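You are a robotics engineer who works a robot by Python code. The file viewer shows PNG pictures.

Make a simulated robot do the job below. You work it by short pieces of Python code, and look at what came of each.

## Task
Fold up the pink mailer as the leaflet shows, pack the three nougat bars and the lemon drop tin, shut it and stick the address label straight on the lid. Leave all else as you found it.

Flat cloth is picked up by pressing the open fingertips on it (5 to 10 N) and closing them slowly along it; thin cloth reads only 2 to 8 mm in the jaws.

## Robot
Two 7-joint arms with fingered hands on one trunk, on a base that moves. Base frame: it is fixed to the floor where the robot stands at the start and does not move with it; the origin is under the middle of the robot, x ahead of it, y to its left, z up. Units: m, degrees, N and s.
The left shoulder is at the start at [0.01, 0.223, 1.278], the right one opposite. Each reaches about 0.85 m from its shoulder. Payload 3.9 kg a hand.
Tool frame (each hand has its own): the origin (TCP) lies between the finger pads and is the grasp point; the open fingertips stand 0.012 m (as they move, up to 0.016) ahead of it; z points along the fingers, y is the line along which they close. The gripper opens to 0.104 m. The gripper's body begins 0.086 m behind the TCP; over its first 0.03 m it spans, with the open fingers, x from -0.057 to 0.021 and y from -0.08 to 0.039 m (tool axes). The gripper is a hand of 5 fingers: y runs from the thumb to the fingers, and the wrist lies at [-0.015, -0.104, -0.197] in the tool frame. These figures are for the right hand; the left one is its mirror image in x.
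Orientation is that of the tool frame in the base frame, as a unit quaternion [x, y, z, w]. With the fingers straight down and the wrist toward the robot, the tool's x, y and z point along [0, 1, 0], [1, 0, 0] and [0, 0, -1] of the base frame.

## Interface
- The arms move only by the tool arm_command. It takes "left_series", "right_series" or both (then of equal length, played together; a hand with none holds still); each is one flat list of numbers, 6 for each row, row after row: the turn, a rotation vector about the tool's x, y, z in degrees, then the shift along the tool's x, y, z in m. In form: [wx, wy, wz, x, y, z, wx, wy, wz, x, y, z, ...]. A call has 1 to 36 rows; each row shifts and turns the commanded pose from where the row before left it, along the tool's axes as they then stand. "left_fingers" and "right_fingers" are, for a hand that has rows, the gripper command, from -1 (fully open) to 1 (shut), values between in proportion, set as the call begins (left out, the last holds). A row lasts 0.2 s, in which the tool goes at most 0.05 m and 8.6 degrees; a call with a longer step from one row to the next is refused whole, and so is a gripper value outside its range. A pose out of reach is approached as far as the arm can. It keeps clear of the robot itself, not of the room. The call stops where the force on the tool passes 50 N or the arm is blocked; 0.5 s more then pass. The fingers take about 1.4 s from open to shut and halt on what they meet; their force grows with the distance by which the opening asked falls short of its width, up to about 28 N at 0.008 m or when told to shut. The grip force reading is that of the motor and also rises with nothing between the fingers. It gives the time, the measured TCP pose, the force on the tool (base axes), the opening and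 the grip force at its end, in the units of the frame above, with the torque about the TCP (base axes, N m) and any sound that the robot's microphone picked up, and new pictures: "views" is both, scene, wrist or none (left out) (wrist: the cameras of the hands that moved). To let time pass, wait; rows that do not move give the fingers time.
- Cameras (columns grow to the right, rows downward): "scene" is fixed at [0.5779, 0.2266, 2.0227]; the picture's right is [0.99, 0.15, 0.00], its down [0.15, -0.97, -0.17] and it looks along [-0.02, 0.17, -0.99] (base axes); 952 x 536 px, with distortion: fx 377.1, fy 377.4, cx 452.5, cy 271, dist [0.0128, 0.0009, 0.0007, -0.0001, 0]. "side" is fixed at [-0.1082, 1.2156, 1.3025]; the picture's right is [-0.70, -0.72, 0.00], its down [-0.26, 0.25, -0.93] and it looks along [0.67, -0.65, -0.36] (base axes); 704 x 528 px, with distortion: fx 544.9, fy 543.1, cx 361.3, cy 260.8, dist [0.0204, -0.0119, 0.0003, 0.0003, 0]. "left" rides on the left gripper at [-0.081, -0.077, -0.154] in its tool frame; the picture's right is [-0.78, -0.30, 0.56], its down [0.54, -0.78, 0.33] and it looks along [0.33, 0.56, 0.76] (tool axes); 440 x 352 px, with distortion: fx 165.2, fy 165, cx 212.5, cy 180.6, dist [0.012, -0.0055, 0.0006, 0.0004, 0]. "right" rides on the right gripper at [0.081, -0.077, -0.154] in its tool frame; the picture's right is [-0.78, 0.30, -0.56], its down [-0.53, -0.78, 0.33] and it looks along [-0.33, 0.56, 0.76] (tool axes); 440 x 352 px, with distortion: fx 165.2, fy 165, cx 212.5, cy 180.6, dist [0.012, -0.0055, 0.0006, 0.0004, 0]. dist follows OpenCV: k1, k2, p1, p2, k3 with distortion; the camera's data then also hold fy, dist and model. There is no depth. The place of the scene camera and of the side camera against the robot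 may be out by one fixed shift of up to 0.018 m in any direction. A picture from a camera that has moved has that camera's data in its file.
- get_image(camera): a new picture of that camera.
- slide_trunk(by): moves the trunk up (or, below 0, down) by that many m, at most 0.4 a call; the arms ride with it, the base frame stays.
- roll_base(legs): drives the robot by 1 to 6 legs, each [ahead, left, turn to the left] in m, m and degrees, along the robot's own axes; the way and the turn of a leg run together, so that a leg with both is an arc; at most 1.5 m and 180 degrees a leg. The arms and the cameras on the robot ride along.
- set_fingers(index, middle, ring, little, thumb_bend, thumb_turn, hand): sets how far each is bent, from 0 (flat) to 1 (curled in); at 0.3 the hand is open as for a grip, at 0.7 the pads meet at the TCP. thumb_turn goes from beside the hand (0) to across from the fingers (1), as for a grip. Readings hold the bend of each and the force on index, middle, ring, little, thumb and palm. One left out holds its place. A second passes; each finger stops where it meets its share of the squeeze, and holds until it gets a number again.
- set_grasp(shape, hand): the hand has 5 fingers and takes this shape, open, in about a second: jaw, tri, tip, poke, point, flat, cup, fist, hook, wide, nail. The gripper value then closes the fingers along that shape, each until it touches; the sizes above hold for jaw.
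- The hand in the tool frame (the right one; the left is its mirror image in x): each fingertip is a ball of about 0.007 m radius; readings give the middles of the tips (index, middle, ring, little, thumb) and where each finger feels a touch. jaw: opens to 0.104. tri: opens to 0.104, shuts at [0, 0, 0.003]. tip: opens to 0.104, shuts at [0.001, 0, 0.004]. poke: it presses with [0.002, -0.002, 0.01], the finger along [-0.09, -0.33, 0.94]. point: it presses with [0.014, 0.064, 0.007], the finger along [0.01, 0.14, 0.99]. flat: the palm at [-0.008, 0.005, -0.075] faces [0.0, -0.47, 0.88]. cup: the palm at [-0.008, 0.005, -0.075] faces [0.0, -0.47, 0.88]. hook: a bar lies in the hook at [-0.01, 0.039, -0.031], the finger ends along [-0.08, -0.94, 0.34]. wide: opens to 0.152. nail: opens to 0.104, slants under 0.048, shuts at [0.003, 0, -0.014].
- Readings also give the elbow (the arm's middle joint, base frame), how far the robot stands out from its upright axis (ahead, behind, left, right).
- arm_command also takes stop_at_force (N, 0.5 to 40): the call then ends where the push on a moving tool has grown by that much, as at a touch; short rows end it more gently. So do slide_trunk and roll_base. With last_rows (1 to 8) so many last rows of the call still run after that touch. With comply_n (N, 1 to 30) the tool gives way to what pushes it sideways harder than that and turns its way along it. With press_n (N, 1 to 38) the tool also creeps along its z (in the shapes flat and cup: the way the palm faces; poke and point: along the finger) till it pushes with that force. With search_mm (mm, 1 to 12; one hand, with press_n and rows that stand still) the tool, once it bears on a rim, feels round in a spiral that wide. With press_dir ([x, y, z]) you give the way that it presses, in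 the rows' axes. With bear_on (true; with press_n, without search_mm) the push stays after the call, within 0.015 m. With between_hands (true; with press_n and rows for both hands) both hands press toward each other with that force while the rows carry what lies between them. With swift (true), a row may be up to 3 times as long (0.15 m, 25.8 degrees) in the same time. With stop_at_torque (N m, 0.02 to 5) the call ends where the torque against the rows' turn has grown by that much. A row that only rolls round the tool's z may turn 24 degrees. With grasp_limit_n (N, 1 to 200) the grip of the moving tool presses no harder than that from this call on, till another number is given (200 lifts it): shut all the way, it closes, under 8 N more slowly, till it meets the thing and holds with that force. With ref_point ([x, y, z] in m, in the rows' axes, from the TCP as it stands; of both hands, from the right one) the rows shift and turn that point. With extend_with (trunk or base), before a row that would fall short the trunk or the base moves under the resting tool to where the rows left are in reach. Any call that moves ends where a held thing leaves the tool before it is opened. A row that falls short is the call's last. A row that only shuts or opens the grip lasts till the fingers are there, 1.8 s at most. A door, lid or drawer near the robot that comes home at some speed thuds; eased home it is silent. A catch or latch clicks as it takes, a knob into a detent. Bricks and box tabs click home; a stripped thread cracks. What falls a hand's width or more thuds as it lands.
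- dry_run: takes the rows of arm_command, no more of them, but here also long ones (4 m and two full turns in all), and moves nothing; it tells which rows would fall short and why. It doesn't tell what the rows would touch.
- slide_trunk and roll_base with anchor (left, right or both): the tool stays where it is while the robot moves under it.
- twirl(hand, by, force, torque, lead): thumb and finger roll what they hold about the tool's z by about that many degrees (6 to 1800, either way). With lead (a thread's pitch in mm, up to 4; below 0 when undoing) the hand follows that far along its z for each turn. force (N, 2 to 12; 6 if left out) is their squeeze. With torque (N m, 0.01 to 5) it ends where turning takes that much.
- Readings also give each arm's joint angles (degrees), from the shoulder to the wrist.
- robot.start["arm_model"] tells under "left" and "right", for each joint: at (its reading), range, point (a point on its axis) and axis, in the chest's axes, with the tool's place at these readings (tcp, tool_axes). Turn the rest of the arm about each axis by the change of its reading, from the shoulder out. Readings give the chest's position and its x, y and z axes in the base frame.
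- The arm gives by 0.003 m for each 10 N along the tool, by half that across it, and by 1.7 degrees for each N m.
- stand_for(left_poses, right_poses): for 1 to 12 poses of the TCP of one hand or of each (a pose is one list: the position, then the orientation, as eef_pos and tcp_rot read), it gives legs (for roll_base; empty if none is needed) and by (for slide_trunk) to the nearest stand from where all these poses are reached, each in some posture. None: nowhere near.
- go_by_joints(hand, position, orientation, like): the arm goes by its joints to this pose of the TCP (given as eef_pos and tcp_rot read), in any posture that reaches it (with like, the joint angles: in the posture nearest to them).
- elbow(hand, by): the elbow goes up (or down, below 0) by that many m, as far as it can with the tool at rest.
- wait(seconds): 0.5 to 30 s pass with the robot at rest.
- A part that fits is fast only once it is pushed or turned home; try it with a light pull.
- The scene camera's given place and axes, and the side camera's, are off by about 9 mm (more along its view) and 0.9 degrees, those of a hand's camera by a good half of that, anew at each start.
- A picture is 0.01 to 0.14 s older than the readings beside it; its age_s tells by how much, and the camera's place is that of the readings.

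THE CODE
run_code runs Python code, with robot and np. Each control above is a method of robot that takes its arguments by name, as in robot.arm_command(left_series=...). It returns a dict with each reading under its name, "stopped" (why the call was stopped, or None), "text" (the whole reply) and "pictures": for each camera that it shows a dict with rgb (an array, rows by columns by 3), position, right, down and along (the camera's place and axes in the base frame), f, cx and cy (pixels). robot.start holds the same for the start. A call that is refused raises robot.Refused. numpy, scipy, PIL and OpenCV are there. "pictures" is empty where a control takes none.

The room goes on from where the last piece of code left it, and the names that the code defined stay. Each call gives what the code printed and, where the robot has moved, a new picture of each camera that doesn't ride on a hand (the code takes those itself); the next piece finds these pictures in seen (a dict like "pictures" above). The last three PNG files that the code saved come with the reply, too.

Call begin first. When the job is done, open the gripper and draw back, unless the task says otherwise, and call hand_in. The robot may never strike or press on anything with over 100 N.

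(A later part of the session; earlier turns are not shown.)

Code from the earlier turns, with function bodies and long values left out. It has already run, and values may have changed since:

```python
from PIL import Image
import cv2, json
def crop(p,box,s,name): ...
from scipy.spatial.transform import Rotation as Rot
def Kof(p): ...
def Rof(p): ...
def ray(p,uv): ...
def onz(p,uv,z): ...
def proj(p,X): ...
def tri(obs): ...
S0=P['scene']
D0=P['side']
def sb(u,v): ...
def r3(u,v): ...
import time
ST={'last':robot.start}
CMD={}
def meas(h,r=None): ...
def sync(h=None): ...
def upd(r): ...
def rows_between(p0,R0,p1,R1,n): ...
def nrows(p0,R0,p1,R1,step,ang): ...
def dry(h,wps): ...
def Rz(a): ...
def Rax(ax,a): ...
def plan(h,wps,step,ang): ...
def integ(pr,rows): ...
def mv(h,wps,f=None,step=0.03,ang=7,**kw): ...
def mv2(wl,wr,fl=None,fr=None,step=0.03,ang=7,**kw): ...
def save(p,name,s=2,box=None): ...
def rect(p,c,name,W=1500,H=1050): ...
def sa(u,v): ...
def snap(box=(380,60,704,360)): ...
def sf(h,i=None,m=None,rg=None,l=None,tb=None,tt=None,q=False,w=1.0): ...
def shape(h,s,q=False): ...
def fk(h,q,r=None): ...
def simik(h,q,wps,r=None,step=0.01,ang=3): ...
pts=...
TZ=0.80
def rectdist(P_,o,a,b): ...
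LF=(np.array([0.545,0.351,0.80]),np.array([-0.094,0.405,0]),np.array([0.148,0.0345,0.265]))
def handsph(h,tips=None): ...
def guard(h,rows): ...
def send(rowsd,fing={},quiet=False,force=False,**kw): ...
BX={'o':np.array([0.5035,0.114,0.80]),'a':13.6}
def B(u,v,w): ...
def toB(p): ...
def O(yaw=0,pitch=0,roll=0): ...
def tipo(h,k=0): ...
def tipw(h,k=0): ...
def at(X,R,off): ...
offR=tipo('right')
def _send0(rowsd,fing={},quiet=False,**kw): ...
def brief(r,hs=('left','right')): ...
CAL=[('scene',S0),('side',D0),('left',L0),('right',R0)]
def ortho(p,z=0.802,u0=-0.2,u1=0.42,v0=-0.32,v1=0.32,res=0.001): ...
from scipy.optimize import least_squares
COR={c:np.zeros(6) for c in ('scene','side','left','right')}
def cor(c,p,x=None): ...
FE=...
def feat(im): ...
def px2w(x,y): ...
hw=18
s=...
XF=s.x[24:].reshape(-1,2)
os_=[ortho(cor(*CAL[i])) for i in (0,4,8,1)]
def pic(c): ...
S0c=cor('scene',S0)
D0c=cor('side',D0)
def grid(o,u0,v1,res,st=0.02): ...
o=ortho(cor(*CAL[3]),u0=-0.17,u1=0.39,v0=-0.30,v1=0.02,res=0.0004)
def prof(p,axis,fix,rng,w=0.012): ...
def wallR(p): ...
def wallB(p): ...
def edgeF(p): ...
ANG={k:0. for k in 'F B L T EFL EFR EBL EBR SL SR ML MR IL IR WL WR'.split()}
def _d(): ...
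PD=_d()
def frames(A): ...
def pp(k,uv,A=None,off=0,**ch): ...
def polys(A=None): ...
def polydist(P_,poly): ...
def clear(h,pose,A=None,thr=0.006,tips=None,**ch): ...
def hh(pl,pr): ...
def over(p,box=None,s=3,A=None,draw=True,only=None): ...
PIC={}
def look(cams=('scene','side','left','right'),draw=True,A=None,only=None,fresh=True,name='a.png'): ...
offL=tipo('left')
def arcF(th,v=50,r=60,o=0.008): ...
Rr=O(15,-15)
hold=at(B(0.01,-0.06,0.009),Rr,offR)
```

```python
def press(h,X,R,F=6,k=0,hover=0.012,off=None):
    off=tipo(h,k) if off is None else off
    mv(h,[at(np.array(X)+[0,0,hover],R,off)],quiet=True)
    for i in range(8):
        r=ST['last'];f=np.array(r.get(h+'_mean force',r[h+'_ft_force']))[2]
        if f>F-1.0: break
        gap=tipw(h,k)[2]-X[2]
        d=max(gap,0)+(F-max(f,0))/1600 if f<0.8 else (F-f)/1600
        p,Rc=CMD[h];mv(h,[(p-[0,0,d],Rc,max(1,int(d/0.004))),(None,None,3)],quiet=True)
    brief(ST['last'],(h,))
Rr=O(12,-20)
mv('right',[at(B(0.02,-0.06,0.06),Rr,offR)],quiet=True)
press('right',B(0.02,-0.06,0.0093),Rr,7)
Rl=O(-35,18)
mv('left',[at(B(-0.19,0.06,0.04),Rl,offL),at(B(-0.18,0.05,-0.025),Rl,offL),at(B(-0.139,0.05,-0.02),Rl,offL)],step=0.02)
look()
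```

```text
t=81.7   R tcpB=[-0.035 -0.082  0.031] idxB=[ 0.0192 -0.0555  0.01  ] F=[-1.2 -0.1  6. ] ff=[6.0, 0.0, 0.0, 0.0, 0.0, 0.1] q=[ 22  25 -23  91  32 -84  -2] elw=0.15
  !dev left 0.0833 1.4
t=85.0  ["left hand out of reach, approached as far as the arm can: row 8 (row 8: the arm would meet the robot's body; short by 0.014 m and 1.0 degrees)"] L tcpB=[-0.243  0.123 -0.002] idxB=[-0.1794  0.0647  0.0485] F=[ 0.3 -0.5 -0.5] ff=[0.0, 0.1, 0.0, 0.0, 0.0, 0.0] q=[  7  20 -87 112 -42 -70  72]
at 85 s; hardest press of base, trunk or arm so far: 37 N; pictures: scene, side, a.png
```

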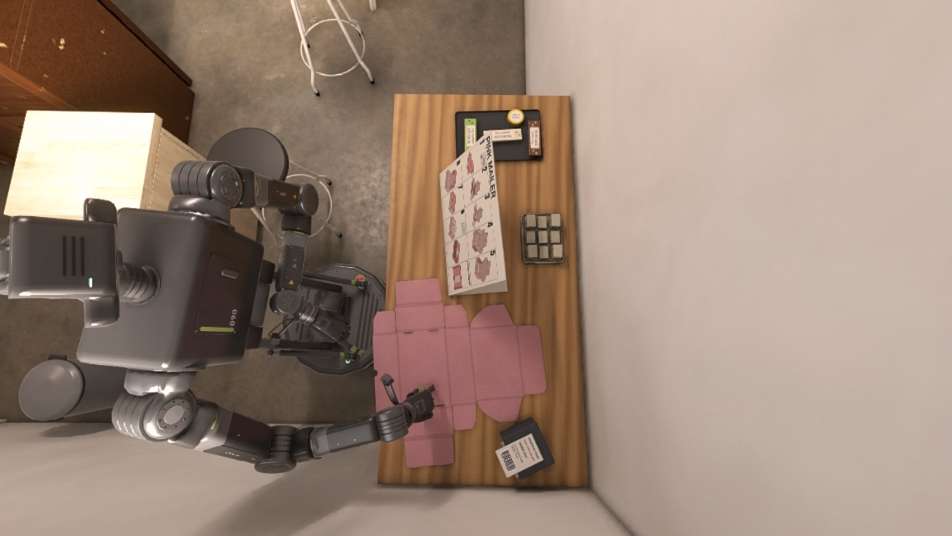

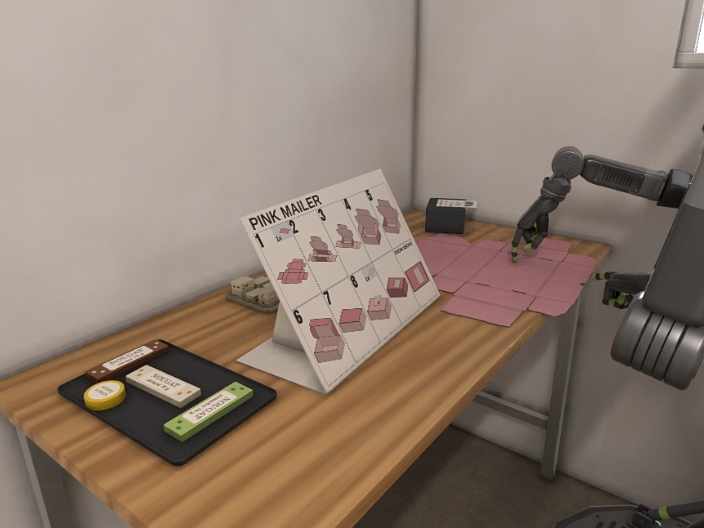

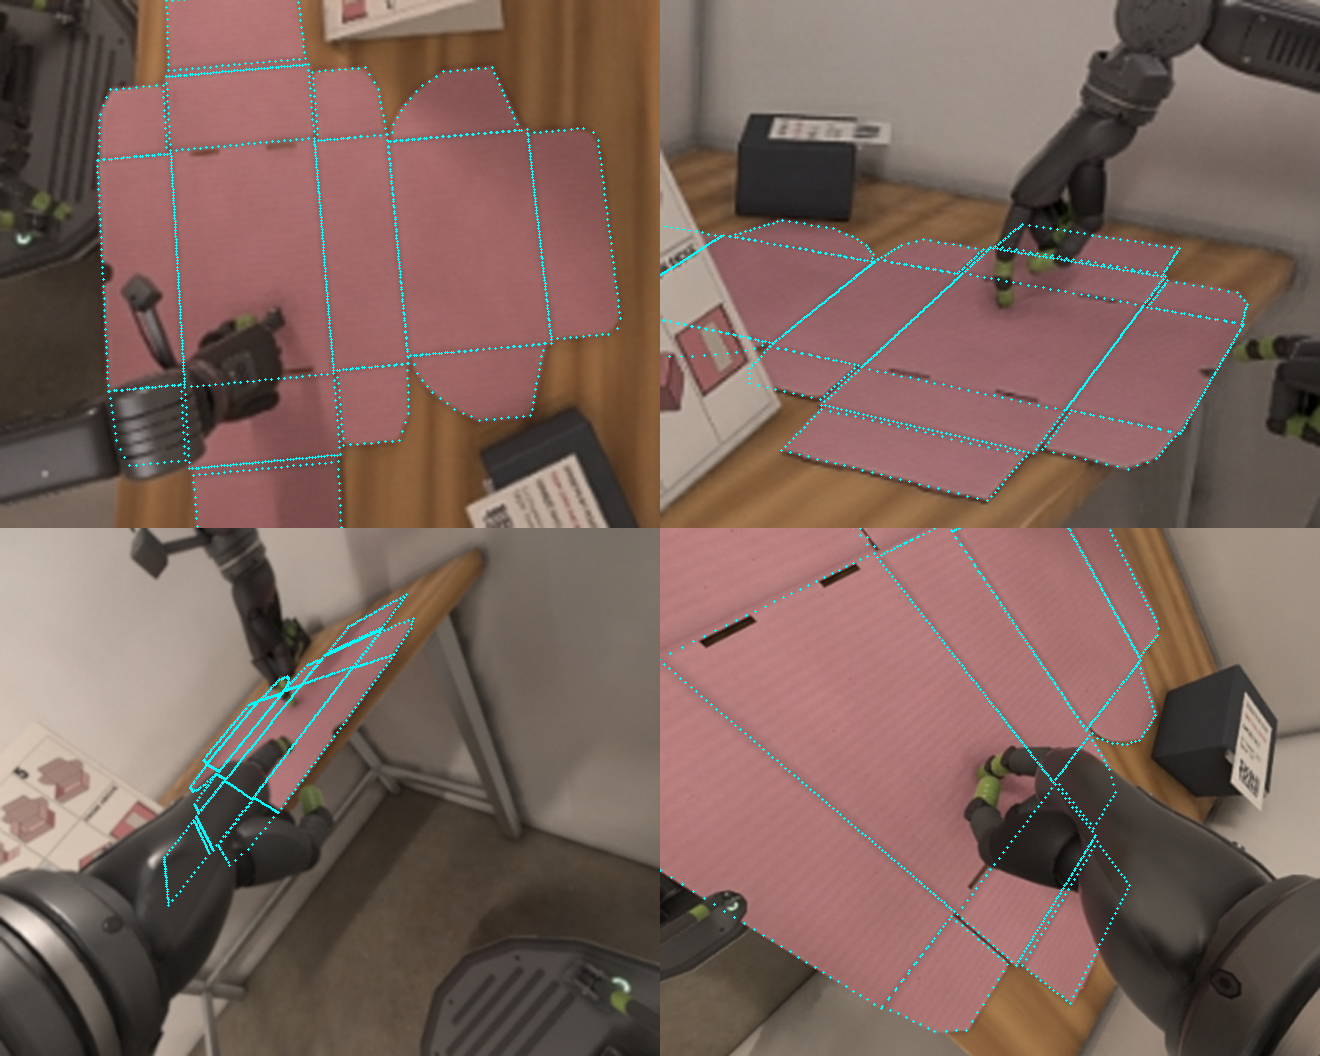

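```python
def dry(h,wps,step=0.03,ang=8):
    rows,_=plan(h,wps,step,ang)
    if len(rows)>36: rows,_=plan(h,wps,step*len(rows)/28,ang*len(rows)/28)
    t=robot.dry_run(**{h+'_series':[float(x) for x in np.ravel(rows)]})['text']
    g,q=guard(h,rows)
    return ' | '.join(l for l in t.split('\n') if 'fingertips' not in l)[:400]+f' {g} q={q.round()}'
_s1=_send0
def _send0(rowsd,fing={},quiet=False,**kw):
    r=_s1(rowsd,fing,quiet,**kw)
    if 'out of reach' in r['text']:
        if quiet: brief(r,tuple(rowsd))
        for h in rowsd: sync(h)
        raise RuntimeError('fell short')
    return r
p,R=CMD['right']; mv('right',[(p+[0,0,0.02],R)],quiet=True)
r=upd(robot.roll_base(legs=[[-0.06,0,0]])); sync(); print(r['robot x, y, heading'])
press('right',B(0.02,-0.06,0.0093),Rr,7)
Rl=O(-38,14)
w=[at(B(-0.19,0.06,0.03),Rl,offL),at(B(-0.18,0.05,-0.025),Rl,offL),at(B(-0.139,0.05,-0.02),Rl,offL)]
print(dry('left',w))
```

```text
[-0.0303, 0.2205, 3.1]
t=91.1   R tcpB=[-0.031 -0.086  0.03 ] idxB=[ 0.0222 -0.0601  0.0103] F=[-2.2 -0.7  6.9] ff=[7.5, 0.1, 0.0, 0.0, 0.0, 0.0] q=[ 33  20 -24  73  32 -80  -7] elw=0.17
every row is in reach {'armwall': 0.467, 'armleaf': 0.374, 'armtable': 0.178, 'handwall': 0.356, 'handleaf': 0.271} q=[ 18.  17. -82.  93. -28. -53.  72.]
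at 91 s; hardest press of base, trunk or arm so far: 37 N; pictures: scene, side
```

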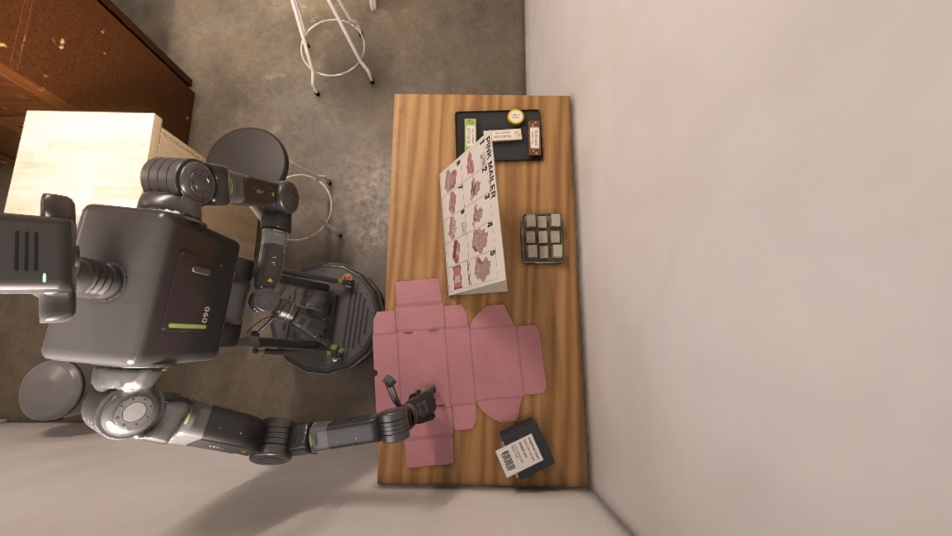

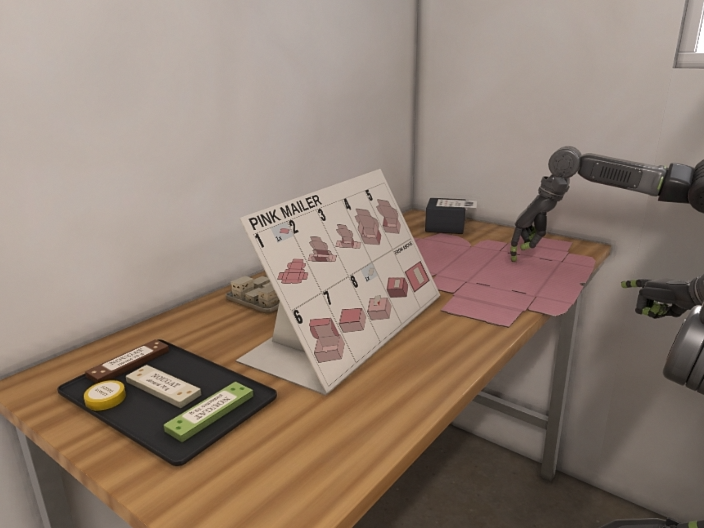

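```python
mv('left',w,step=0.02)
def RF(th): return O(-38,14-14*th/90)
for th in (0,15,30,45,60,75,90):
    r=mv('left',[at(arcF(th-7.5),RF(th),offL),at(arcF(th),RF(th),offL),(None,None,3)] if th else [at(arcF(0),RF(0),offL),(None,None,3)],step=0.008,quiet=True)
    print(th,toB(tipw('left')),r['left_mean force'],r['left_finger forces'][0],r['right_mean force'])
ANG['F']=90
look()
```

```text
t=94.2   L tcpB=[-0.201  0.115 -0.067] idxB=[-0.1387  0.0512 -0.0173] F=[ 0.3 -1.   0.7] ff=[0.0, 0.0, 0.0, 0.0, 0.0, 0.0] q=[ 18  17 -82  93 -29 -53  73]
0 [-0.1389  0.0537 -0.0127] [-1.15, 0.24, -1.71] 1.2 [-0.41, -0.09, 7.2]
15 [-0.1362  0.0482  0.0126] [-1.77, 0.22, -2.14] 2.6 [0.51, 0.91, 8.44]
30 [-0.1377  0.045   0.0251] [-4.25, 0.01, -1.97] 5.5 [2.38, 2.52, 8.3]
45 [-0.1209  0.0514  0.0445] [-4.07, -1.17, -2.88] 4.5 [2.23, 2.54, 11.44]
60 [-0.1212  0.0482  0.043 ] [-2.99, -0.84, -2.34] 2.7 [0.55, 1.96, 10.69]
75 [-0.1043  0.054   0.054 ] [-3.36, -0.75, -2.3] 4.9 [1.21, 2.27, 9.87]
90 [-0.089   0.0511  0.0604] [-4.42, -2.99, -1.85] 4.8 [2.05, 3.51, 9.15]
at 107 s; hardest press of base, trunk or arm so far: 37 N; pictures: scene, side, a.png
```

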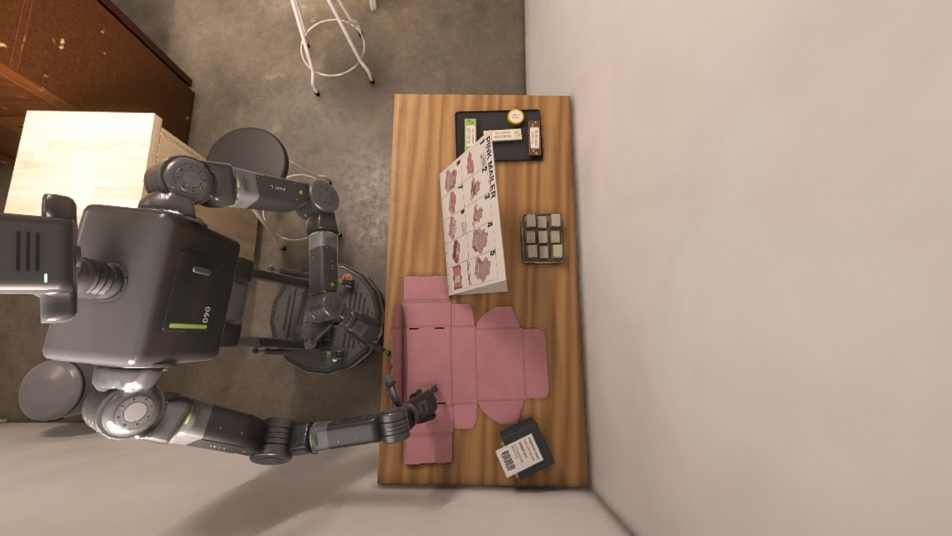

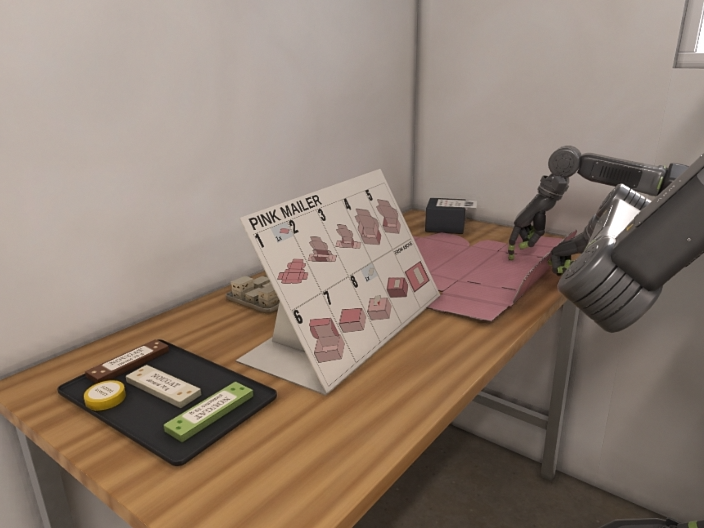

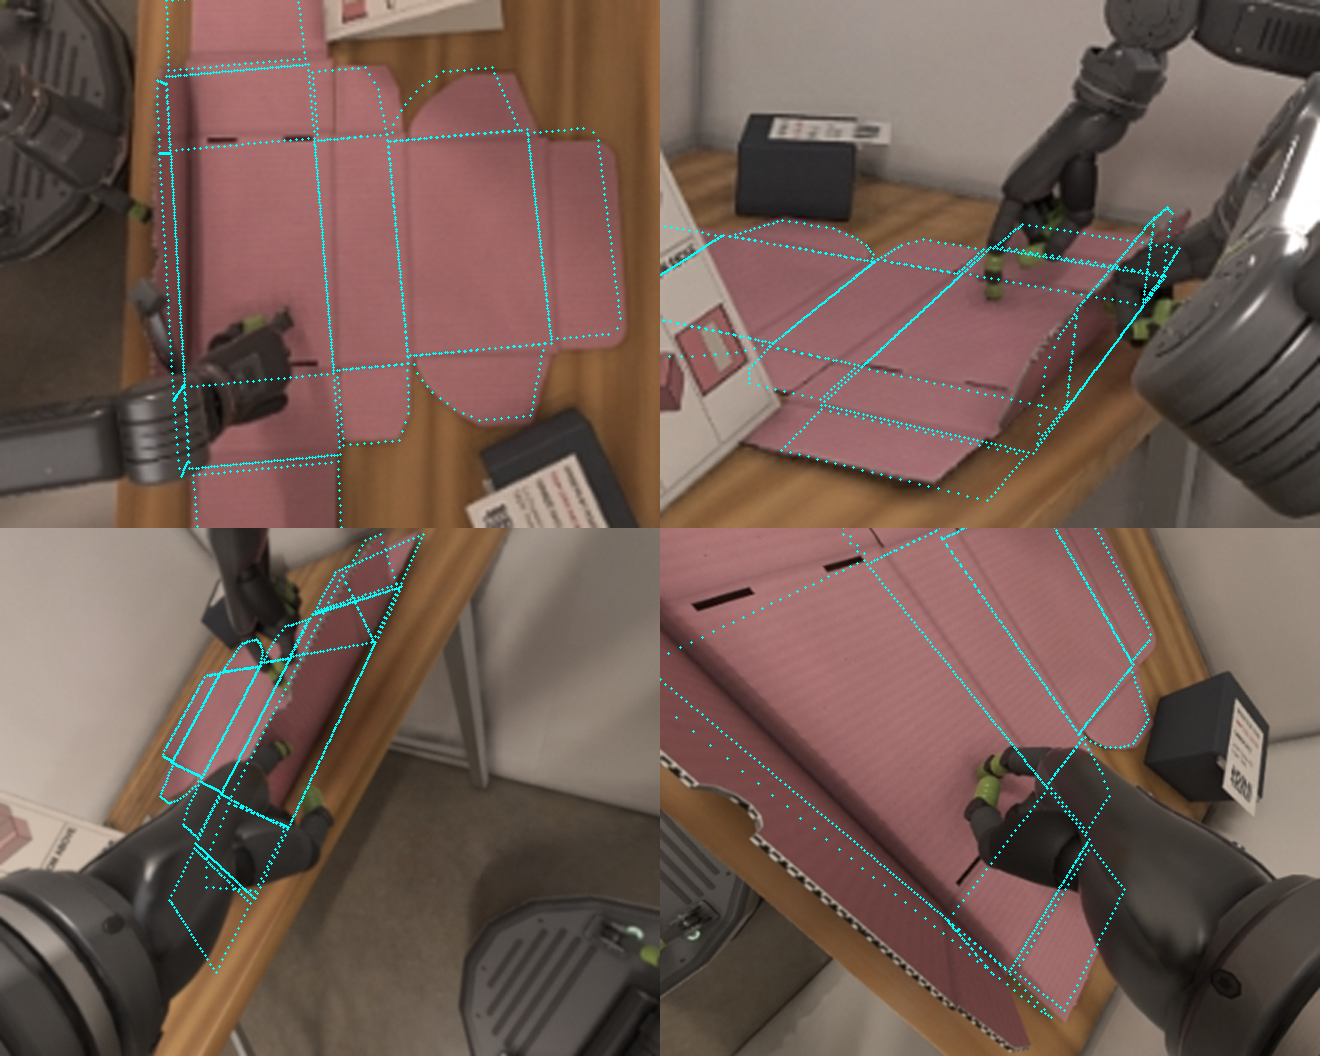

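```python
mv('left',[at(B(-0.125,0.05,0.055),RF(70),offL),at(B(-0.17,0.06,0.06),RF(70),offL),at(B(-0.18,0.10,0.14),O(-30,0),offL)],step=0.015)
def fproj(p,X):
    c=(X-p['position'])@Rof(p);z=np.maximum(c[:,2],0.015);x=np.clip(c[:,0]/z,-2.2,2.2);y=np.clip(c[:,1]/z,-2.2,2.2);k1,k2,p1,p2,k3=p['dist'];r2=np.minimum(x*x+y*y,3.0)
    f=1+k1*r2+k2*r2*r2
    return np.c_[(x*f+2*p1*x*y+p2*(r2+2*x*x))*p['f']+p['cx'],(y*f+p1*(r2+2*y*y)+2*p2*x*y)*p['fy']+p['cy']],c[:,2]
def classes(p):
    im=cv2.GaussianBlur(np.asarray(p['rgb']).astype(np.float32),(0,0),0.7)+3
    r,g,b=im[...,0],im[...,1],im[...,2]
    pink=(r/g>1.33)&(b/g>0.92)&(r>45)
    bg=((r/b>1.6)&(b/g<0.8)&(r/g>1.15))|((g>125)&(r/g<1.22)&(b/g>0.8))
    return pink,bg&~pink
def setx(keys,x):
    for k,v in zip(keys,x):
        if k=='x': BX['o']=np.array([v/1000,BX['o'][1],BX['o'][2]])
        elif k=='y': BX['o']=np.array([BX['o'][0],v/1000,BX['o'][2]])
        elif k=='z': BX['o']=np.array([BX['o'][0],BX['o'][1],v/1000])
        elif k=='a': BX['a']=v/3
        else: ANG[k]=v
def getx(keys): return np.array([BX['o']['xyz'.index(k)]*1000 if k in 'xyz' else BX['a']*3 if k=='a' else ANG.get(k,0) for k in keys],float)
def clipz(p,pl):
    z=(pl-p['position'])@p['along']-0.03
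    if (z>0).all(): return pl
    out=[]
    for i in range(len(pl)):
        j=(i+1)%len(pl)
        if z[i]>0: out.append(pl[i])
        if z[i]*z[j]<0: out.append(pl[i]+(pl[j]-pl[i])*z[i]/(z[i]-z[j]))
    return np.array(out)
def fit_sil(keys,cams,rounds=(12,6,3,1.5)):
    data=[]
    for c in cams:
        p=PIC[c];pk,bg=classes(p);W=bg.astype(np.float32)-pk
        if c in('scene','side'):
            m=np.zeros(W.shape,np.uint8)
            for Q in (LF,): cv2.fillConvexPoly(m,np.int32(fproj(p,np.array([Q[0],Q[0]+Q[1],Q[0]+Q[1]+Q[2],Q[0]+Q[2]]))[0]),1)
            W[m>0]=0;W*=3
        data.append((p,W))
    def cost(x):
        setx(keys,x);PL=polys();s=0
        for p,W in data:
            m=np.zeros(W.shape,np.uint8)
            for pl in PL.values():
                pl=clipz(p,pl)
                if len(pl)>2:
                    if len(W)<400: pl=np.concatenate([np.linspace(a,b,4)[:3] for a,b in zip(pl,np.roll(pl,-1,0))])
                    cv2.fillPoly(m,[np.int32(fproj(p,pl)[0]*16)],1,shift=4)
            s+=W[m>0].sum()
        return s
    x=getx(keys);c0=cost(x)
    for st in rounds:
        for rep in range(6):
            imp=False
            for i in range(len(x)):
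                for sg in (1,-1):
                    while True:
                        y=x.copy();y[i]+=sg*st*(0.5 if keys[i] in 'xyza' else 1);c=cost(y)
                        if c<c0-2: x,c0,imp=y,c,True
                        else: break
            if not imp: break
    setx(keys,x)
def samples():
    out=[]
    for k,(par,h,ax,poly) in PD.items():
        poly=np.array(poly,float)
        for a,b in zip(poly,np.roll(poly,-1,0)):
            L=np.linalg.norm(b-a);n=int(L/7)
            for t in (np.arange(n)+0.5)/max(n,1): out.append((k,a+(b-a)*t,(b-a)/L))
    for s in (1,-1):
        for uu in (-41,41):
            for d in (-10,0,10): out.append(('base',np.array([uu+d,s*111.8]),np.array([1.,0])))
    return out
SM=samples();SK=np.array([s[0] for s in SM]);SP=np.array([np.r_[s[1],0] for s in SM])/1000;SD=np.array([np.r_[s[2],0] for s in SM])
def spts():
    T=frames(ANG);X=np.zeros_like(SP);D=X.copy()
    for k,(R,t) in T.items(): m=SK==k;X[m]=SP[m]@R.T+t;D[m]=SD[m]@R.T
    Rb=Rz(BX['a']);return X@Rb.T+BX['o'],D@Rb.T
def visible(p,X):
    o=p['position'];vis=np.ones(len(X),bool);d=X-o;L=np.linalg.norm(d,axis=1)
    PL=list(polys().values())+[np.array([LF[0],LF[0]+LF[1],LF[0]+LF[1]+LF[2],LF[0]+LF[2]])]
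    for pl in PL:
        n=np.cross(pl[1]-pl[0],pl[2]-pl[1]);n/=np.linalg.norm(n);den=d@n;den[np.abs(den)<1e-9]=1e-9
        t=((pl[0]-o)@n)/den;H=o+d*t[:,None];ins=(t>0)&((1-t)*L>0.004)
        for a,b in zip(pl,np.roll(pl,-1,0)): ins&=np.cross(b-a,H-a)@n>=0
        vis&=~ins
    return vis
from scipy.ndimage import map_coordinates
def fit_edge(keys,cams,ranges=(6,4,3,2)):
    D={}
    for c in cams:
        p=PIC[c];im=np.log(cv2.GaussianBlur(np.asarray(p['rgb']).astype(np.float32),(0,0),0.6)+8);pk,bg=classes(p)
        unk=cv2.morphologyEx((~pk&~bg).astype(np.uint8),cv2.MORPH_OPEN,np.ones((5,5),np.uint8));unk=cv2.dilate(unk,np.ones((3,3),np.uint8))
        D[c]=(p,[im.mean(2),2*(im[...,2]-im[...,1]),im[...,0]-im[...,1]],pk,unk)
    xi=getx(keys)
    for sr in ranges:
        X,Dr=spts();M=[]
        for c,(p,ch,pk,unk) in D.items():
            uv,z=fproj(p,X);uv2,_=fproj(p,X+Dr*0.002);t=uv2-uv;t/=np.linalg.norm(t,axis=1)[:,None]+1e-9;n=np.c_[-t[:,1],t[:,0]]
            H,W=pk.shape;ok=visible(p,X)&(z>0.03)&(uv[:,0]>8)&(uv[:,0]<W-9)&(uv[:,1]>8)&(uv[:,1]<H-9);idx=np.where(ok)[0]
            k=sr*(1 if c in('scene','side') else 1.6);ts=np.arange(-k-1,k+1.01,0.5)
            Q=uv[idx,None]+n[idx,None]*ts[None,:,None];co=[Q[...,1],Q[...,0]]
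            g=sum(np.gradient(map_coordinates(x,co,order=1,mode='nearest'),axis=1)**2 for x in ch)**0.5
            P_=map_coordinates(pk.astype(np.float32),co,order=0,mode='nearest')
            g2=g[:,2:-2]*(1-0.3*(ts[2:-2]/k)**2);j=g2.argmax(1)+2;ar=np.arange(len(idx))
            near=np.maximum(P_[ar,np.maximum(j-4,0)],P_[ar,np.minimum(j+4,len(ts)-1)])>0
            good=(g[ar,j]>0.018)&(g[ar,j]>=g[ar,j-1])&(g[ar,j]>=g[ar,j+1])&near
            M.append((p,idx[good],Q[ar,j][good],n[idx][good]))
        def res(x):
            setx(keys,x);X,_=spts()
            return np.concatenate([((fproj(p,X[i])[0]-q)*n).sum(1) for p,i,q,n in M]+[(x-xi)*0.03])
        s=least_squares(res,getx(keys),loss='cauchy',f_scale=0.8,max_nfev=12);setx(keys,s.x)
    return len(s.fun),round(float(np.median(np.abs(s.fun))),2)
def fit(keys,cams=('scene','side','left','right'),sil=True,show=True,fresh=True,only=None,edge=True):
    keys=keys.split()
    if fresh:
        for c in cams: PIC[c]=pic(c)
    if sil: fit_sil(keys,cams)
    q=fit_edge(keys,cams) if edge else None
    print('fit',q,BX['o'],round(BX['a'],2),{k:round(float(v),1) for k,v in ANG.items() if abs(v)>0.05})
    if show: look(cams,fresh=False,only=only)
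ANG['F']=45
t0=time.time();fit('x y a F');print(time.time()-t0)
```

```text
t=110.1   L tcpB=[-0.259  0.158  0.117] idxB=[-0.1792  0.0991  0.1432] F=[ 1.1  0.2 -0.1] ff=[0.0, 0.0, 0.0, 0.0, 0.1, 0.0] q=[  24   15  -76  131   -5 -102   59]
fit (2081, 0.51) [0.516  0.1176 0.8   ] 10.76 {'F': 37.4}
9.839407205581665
at 110 s; hardest press of base, trunk or arm so far: 37 N; pictures: scene, side, a.png
```

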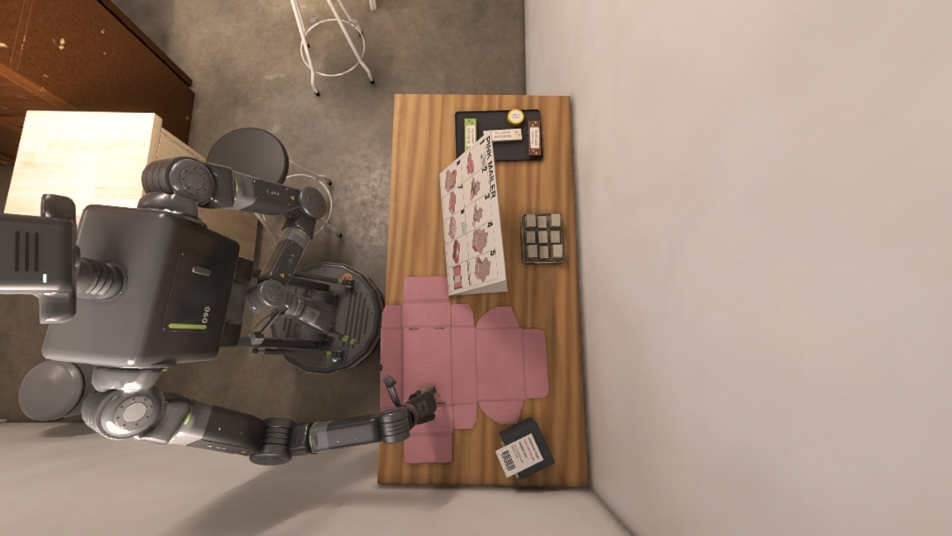

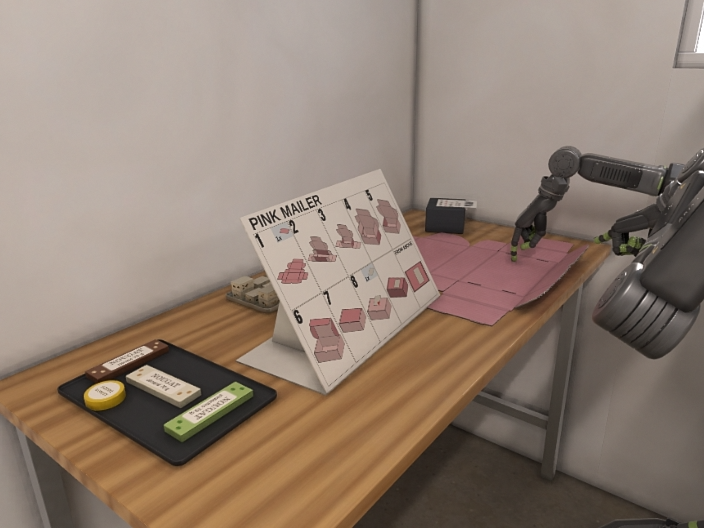

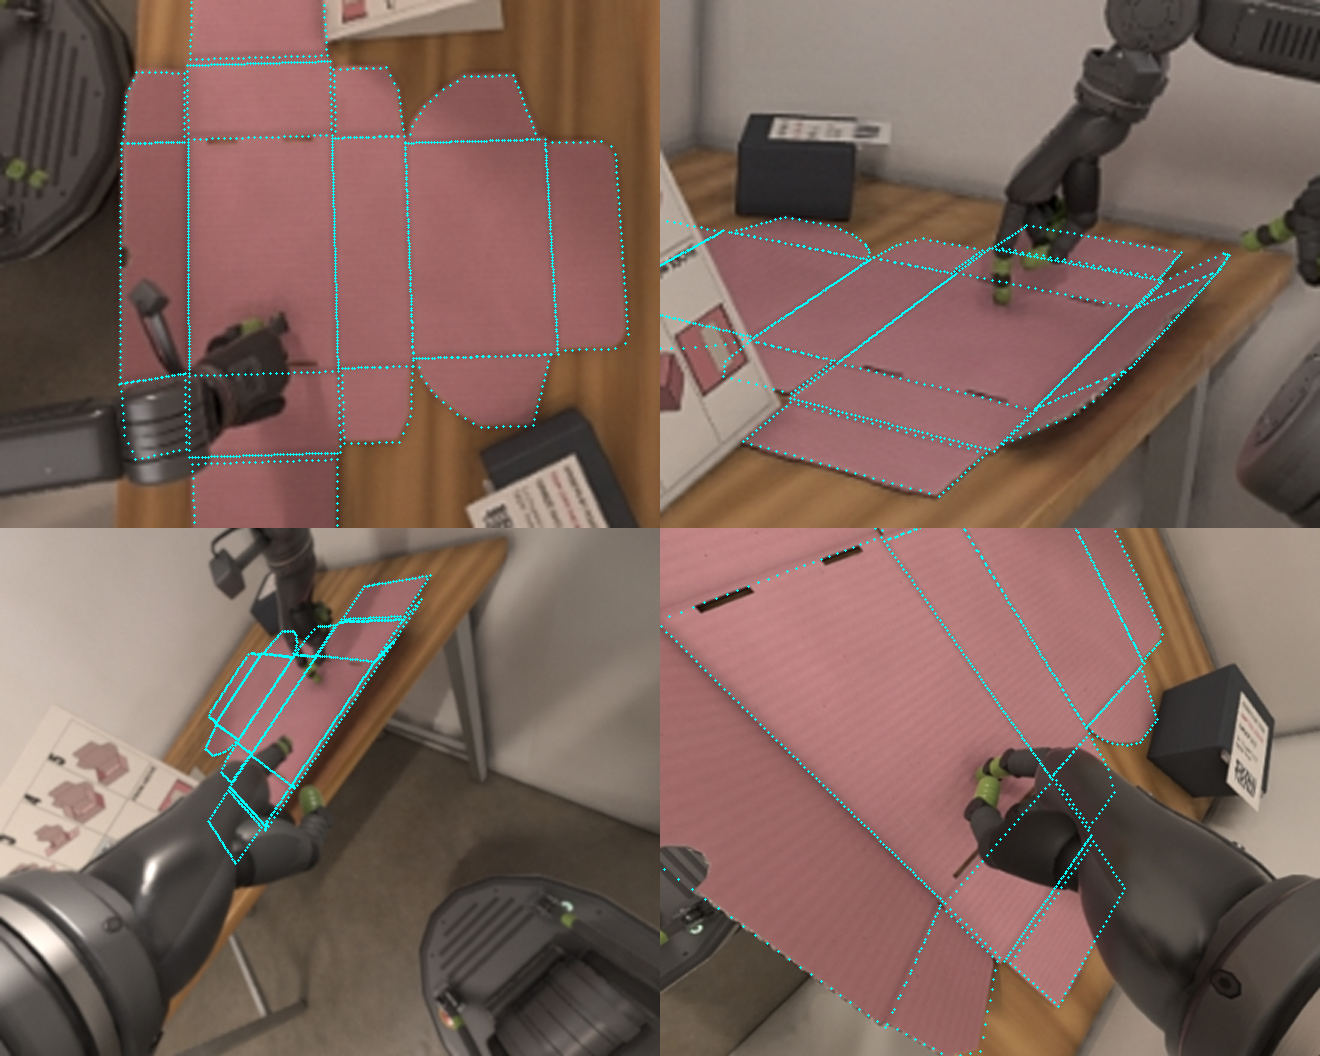

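```python
p,R=CMD['right']; mv('right',[(p+[0,0,0.05],R)],quiet=True)
shape('right','jaw')
Rh=O(40,0);holdp=B(0.018,0.0,0.0125)
print(dry('right',[(holdp+[0,0,0.04],Rh),(holdp,Rh)]),clear('right',(holdp,Rh),F=118))
for th in (37,60,90,118):
    ps=at(arcF(th,v=0,r=62),O(-30,5),offL);print(th,clear('left',ps,F=th),hh(ps,(holdp,Rh)))
```

```text
jaw [0.31, 0.3, 0.3, 0.29, 0.33, 0.97] [[0.006, 0.059, 0.0016], [-0.0101, 0.0582, 0.004], [-0.0281, 0.0604, -0.0001], [-0.0439, 0.0578, -0.0197], [0.0009, -0.0589, 0.0019]]
every row is in reach {'armwall': 0.125, 'armleaf': 0.326, 'armtable': 0.165, 'handwall': 0.185, 'handleaf': 0.175} q=[ 33.  14. -26.  66.  46. -61. -36.] {'base:idx': 2, 'base:ring': 5, 'base:mid': -1, 'base:thumb': 2, 'B:ring': 4, 'B:mid': 3, 'table:idx': 4, 'table:ring': 6, 'table:mid': 1, 'table:thumb': 4}
37 {'F:idx': -1} 0.096
60 {'F:idx': 0} 0.08
90 {'F:idx': 1} 0.052
118 {'F:idx': 1} 0.027
at 113 s; hardest press of base, trunk or arm so far: 37 N; pictures: scene, side
```

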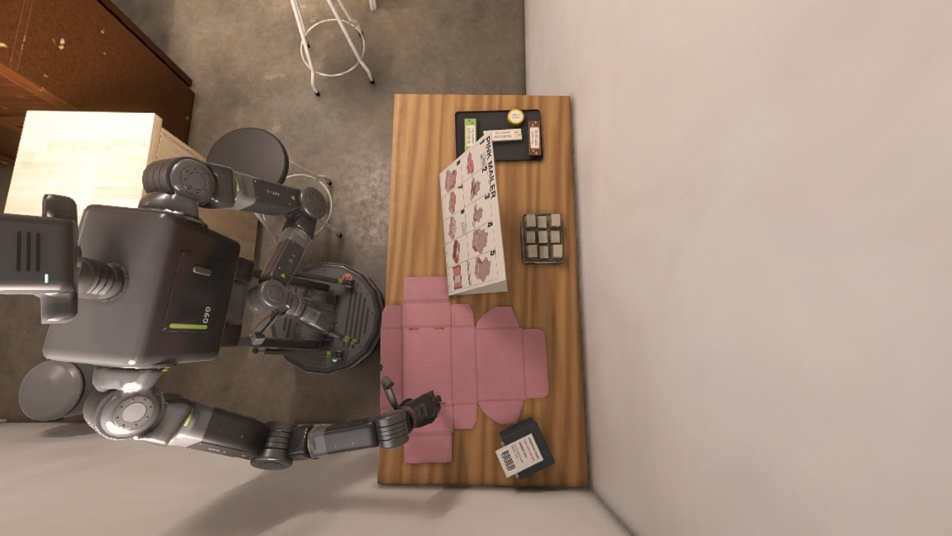

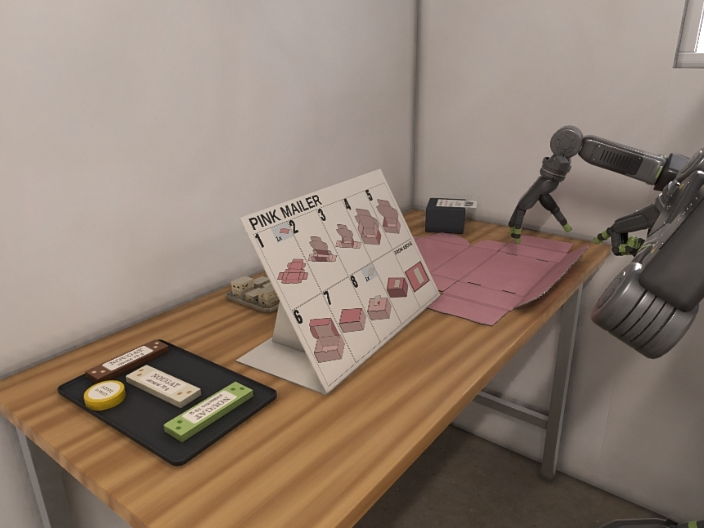

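```python
def Fm(h): r=ST['last'];return np.array(r.get(h+'_mean force',r[h+'_ft_force']),float)
def pressto(h,F,maxd=0.025,k=2500,d0=0.002):
    tot=0
    for i in range(16):
        f=Fm(h)[2]
        if abs(f-F)<1.0 or tot>maxd: break
        d=d0 if f<0.8 else np.clip((F-f)/k,-0.004,0.004);tot+=d
        p,Rc=CMD[h];mv(h,[(p-[0,0,d],Rc,1),(None,None,3)],quiet=True)
    brief(ST['last'],(h,))
Rh=O(40,1)
mv('right',[(holdp+[0,0,0.04],Rh),(holdp+[0,0,0.003],Rh),(None,None,3)],quiet=True)
pressto('right',6)
p,R=CMD['right'];mv('right',[(p+Rz(BX['a'])@[-0.03,0,0],R),(None,None,3)],step=0.005)
BX['o']=B(-0.028,0,0)
fit('x y a F',cams=('scene','right'))
```

```text
t=124.0   R tcpB=[ 0.017 -0.     0.012] idxB=[0.0579 0.0425 0.0123] F=[-0.7 -0.4  5.4] ff=[0.0, 4.1, 0.0, 0.1, 1.0, 0.1] q=[ 33  14 -25  66  47 -60 -38] elw=0.21
t=126.5   R tcpB=[-0.011  0.001  0.013] idxB=[0.0307 0.0437 0.0124] F=[2.4 0.2 5.8] ff=[0.0, 3.6, 0.1, 0.0, 2.4, 0.1] q=[ 28  17 -25  74  46 -61 -34] elw=0.20
fit (1228, 0.7) [0.5159 0.1197 0.8   ] 10.55 {'F': 36.0}
at 127 s; hardest press of base, trunk or arm so far: 37 N; pictures: scene, side, a.png
```

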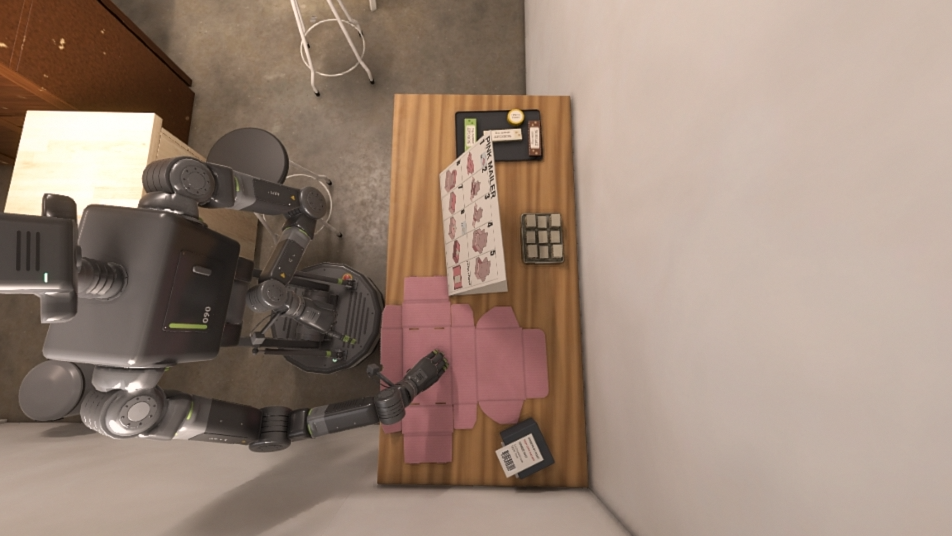

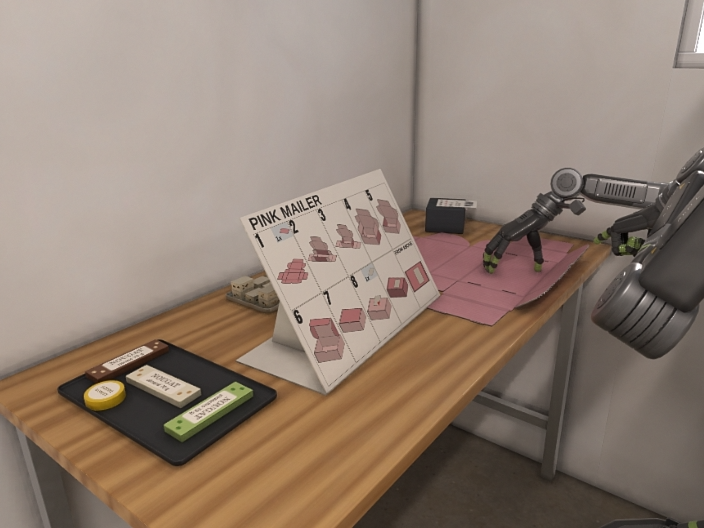

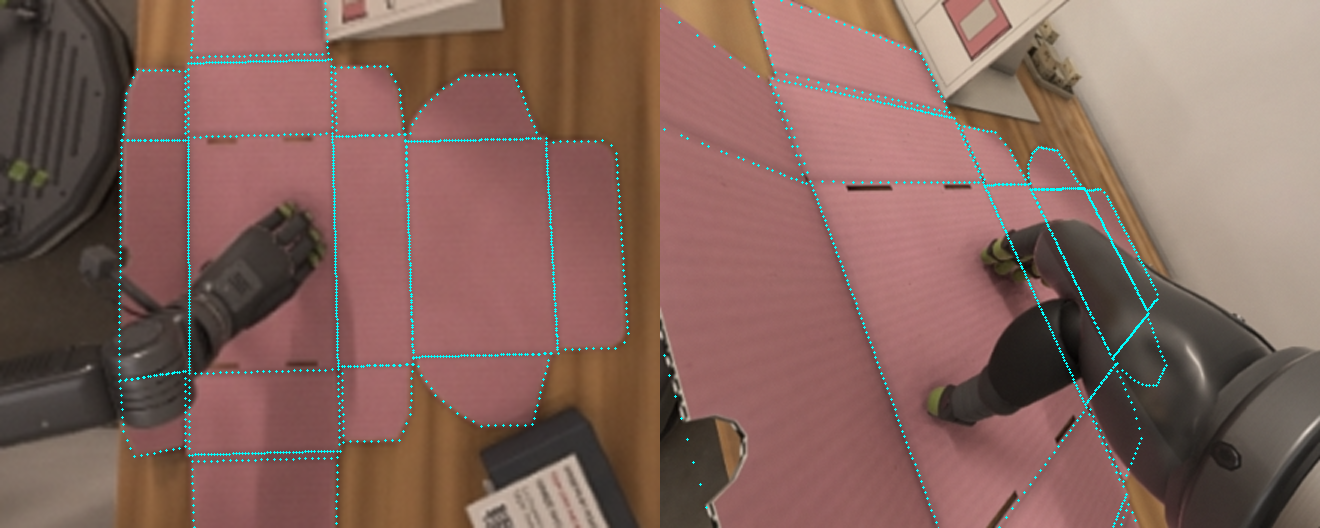

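```python
p,R=CMD['right'];mv('right',[(p+[0,0,0.012],R),(B(0.018,0,0.022),R),(B(0.018,0,0.0135),R),(None,None,3)],quiet=True)
pressto('right',15)
def arc(h,fn,ths,Rf,k=0,sub=2,other=None,fmax=9,comp=True,stepm=0.006):
    prev=ths[0]
    for th in ths:
        off=tipo(h,k) if comp else OFF0[h]
        w=[at(fn(t),Rf(t),off) for t in np.linspace(prev,th,sub+1)[1:]]
        r=mv(h,w+[(None,None,3)],step=stepm,quiet=True);prev=th
        print(round(th),'tip',(toB(tipw(h,k))*1000).round(),'err',((toB(tipw(h,k))-toB(fn(th)))*1000).round(),'F',(Rz(BX['a']).T@Fm(h)).round(1),r[h+'_finger forces'][:5],('o',(Rz(BX['a']).T@Fm(other)).round(1)) if other else '',[l for l in r['text'].split('\n') if 'sound' in l or 'heard' in l or 'click' in l])
        if r['stopped'] or np.linalg.norm(Fm(h))>fmax: print('halt');break
Rl=O(-28,5)
mv('left',[at(B(-0.165,0.01,0.05),Rl,offL),at(B(-0.15,0.0,0.03),Rl,offL)],quiet=True)
arc('left',lambda t:arcF(t,v=0,r=56),[30,45,60,75,90,105,115],lambda t:Rl,other='right')
ANG['F']=112
fit('x y a F',cams=('scene','side','right','left'))
```

```text
t=137.4   R tcpB=[ 0.019 -0.     0.013] idxB=[0.0602 0.0426 0.0133] F=[-4.2 -3.2 15.1] ff=[0.0, 4.5, 0.0, 0.0, 9.6, 0.1] q=[ 33  14 -25  65  47 -59 -38] elw=0.21
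30 tip [-129.    1.   22.] err [ 0.  1. -0.] F [ 0.3 -0.2 -0.1] [0.1, 0.0, 0.0, 0.0, 0.0] ('o', array([-2.8, -0.4, 14.4])) []
45 tip [-121.    0.   33.] err [ 1.  0. -2.] F [-0.5 -0.1 -1.2] [1.4, 0.1, 0.0, 0.0, 0.0] ('o', array([-2.6, -0.4, 14.1])) []
60 tip [-112.   -0.   42.] err [ 0. -0. -3.] F [-3.2 -1.6 -2.1] [3.9, 0.1, 0.1, 0.0, 0.0] ('o', array([-2.2, -0.6, 14.2])) []
75 tip [-100.   -2.   52.] err [-1. -2. -1.] F [-3.8  0.4 -2.2] [4.6, 0.0, 0.0, 0.0, 0.0] ('o', array([-1.7, -0.9, 14.2])) []
90 tip [-81.   6.  60.] err [4. 6. 3.] F [-3.9 -0.5 -0.1] [3.9, 0.0, 0.0, 0.1, 0.1] ('o', array([ 0.8, -1.4, 13.6])) []
105 tip [-74.  -9.  57.] err [-4. -9.  0.] F [-3.1  0.2  0.7] [3.4, 0.0, 0.1, 0.0, 0.0] ('o', array([ 1.3, -1.3, 14. ])) []
115 tip [-60.   2.  56.] err [1. 2. 1.] F [-3.2 -0.5  1.7] [2.6, 0.1, 0.0, 0.0, 0.1] ('o', array([ 1.2, -0.3, 13.4])) []
fit (1763, 0.55) [0.5161 0.12   0.8   ] 10.93 {'F': 114.3}
at 154 s; hardest press of base, trunk or arm so far: 37 N; pictures: scene, side, a.png
```

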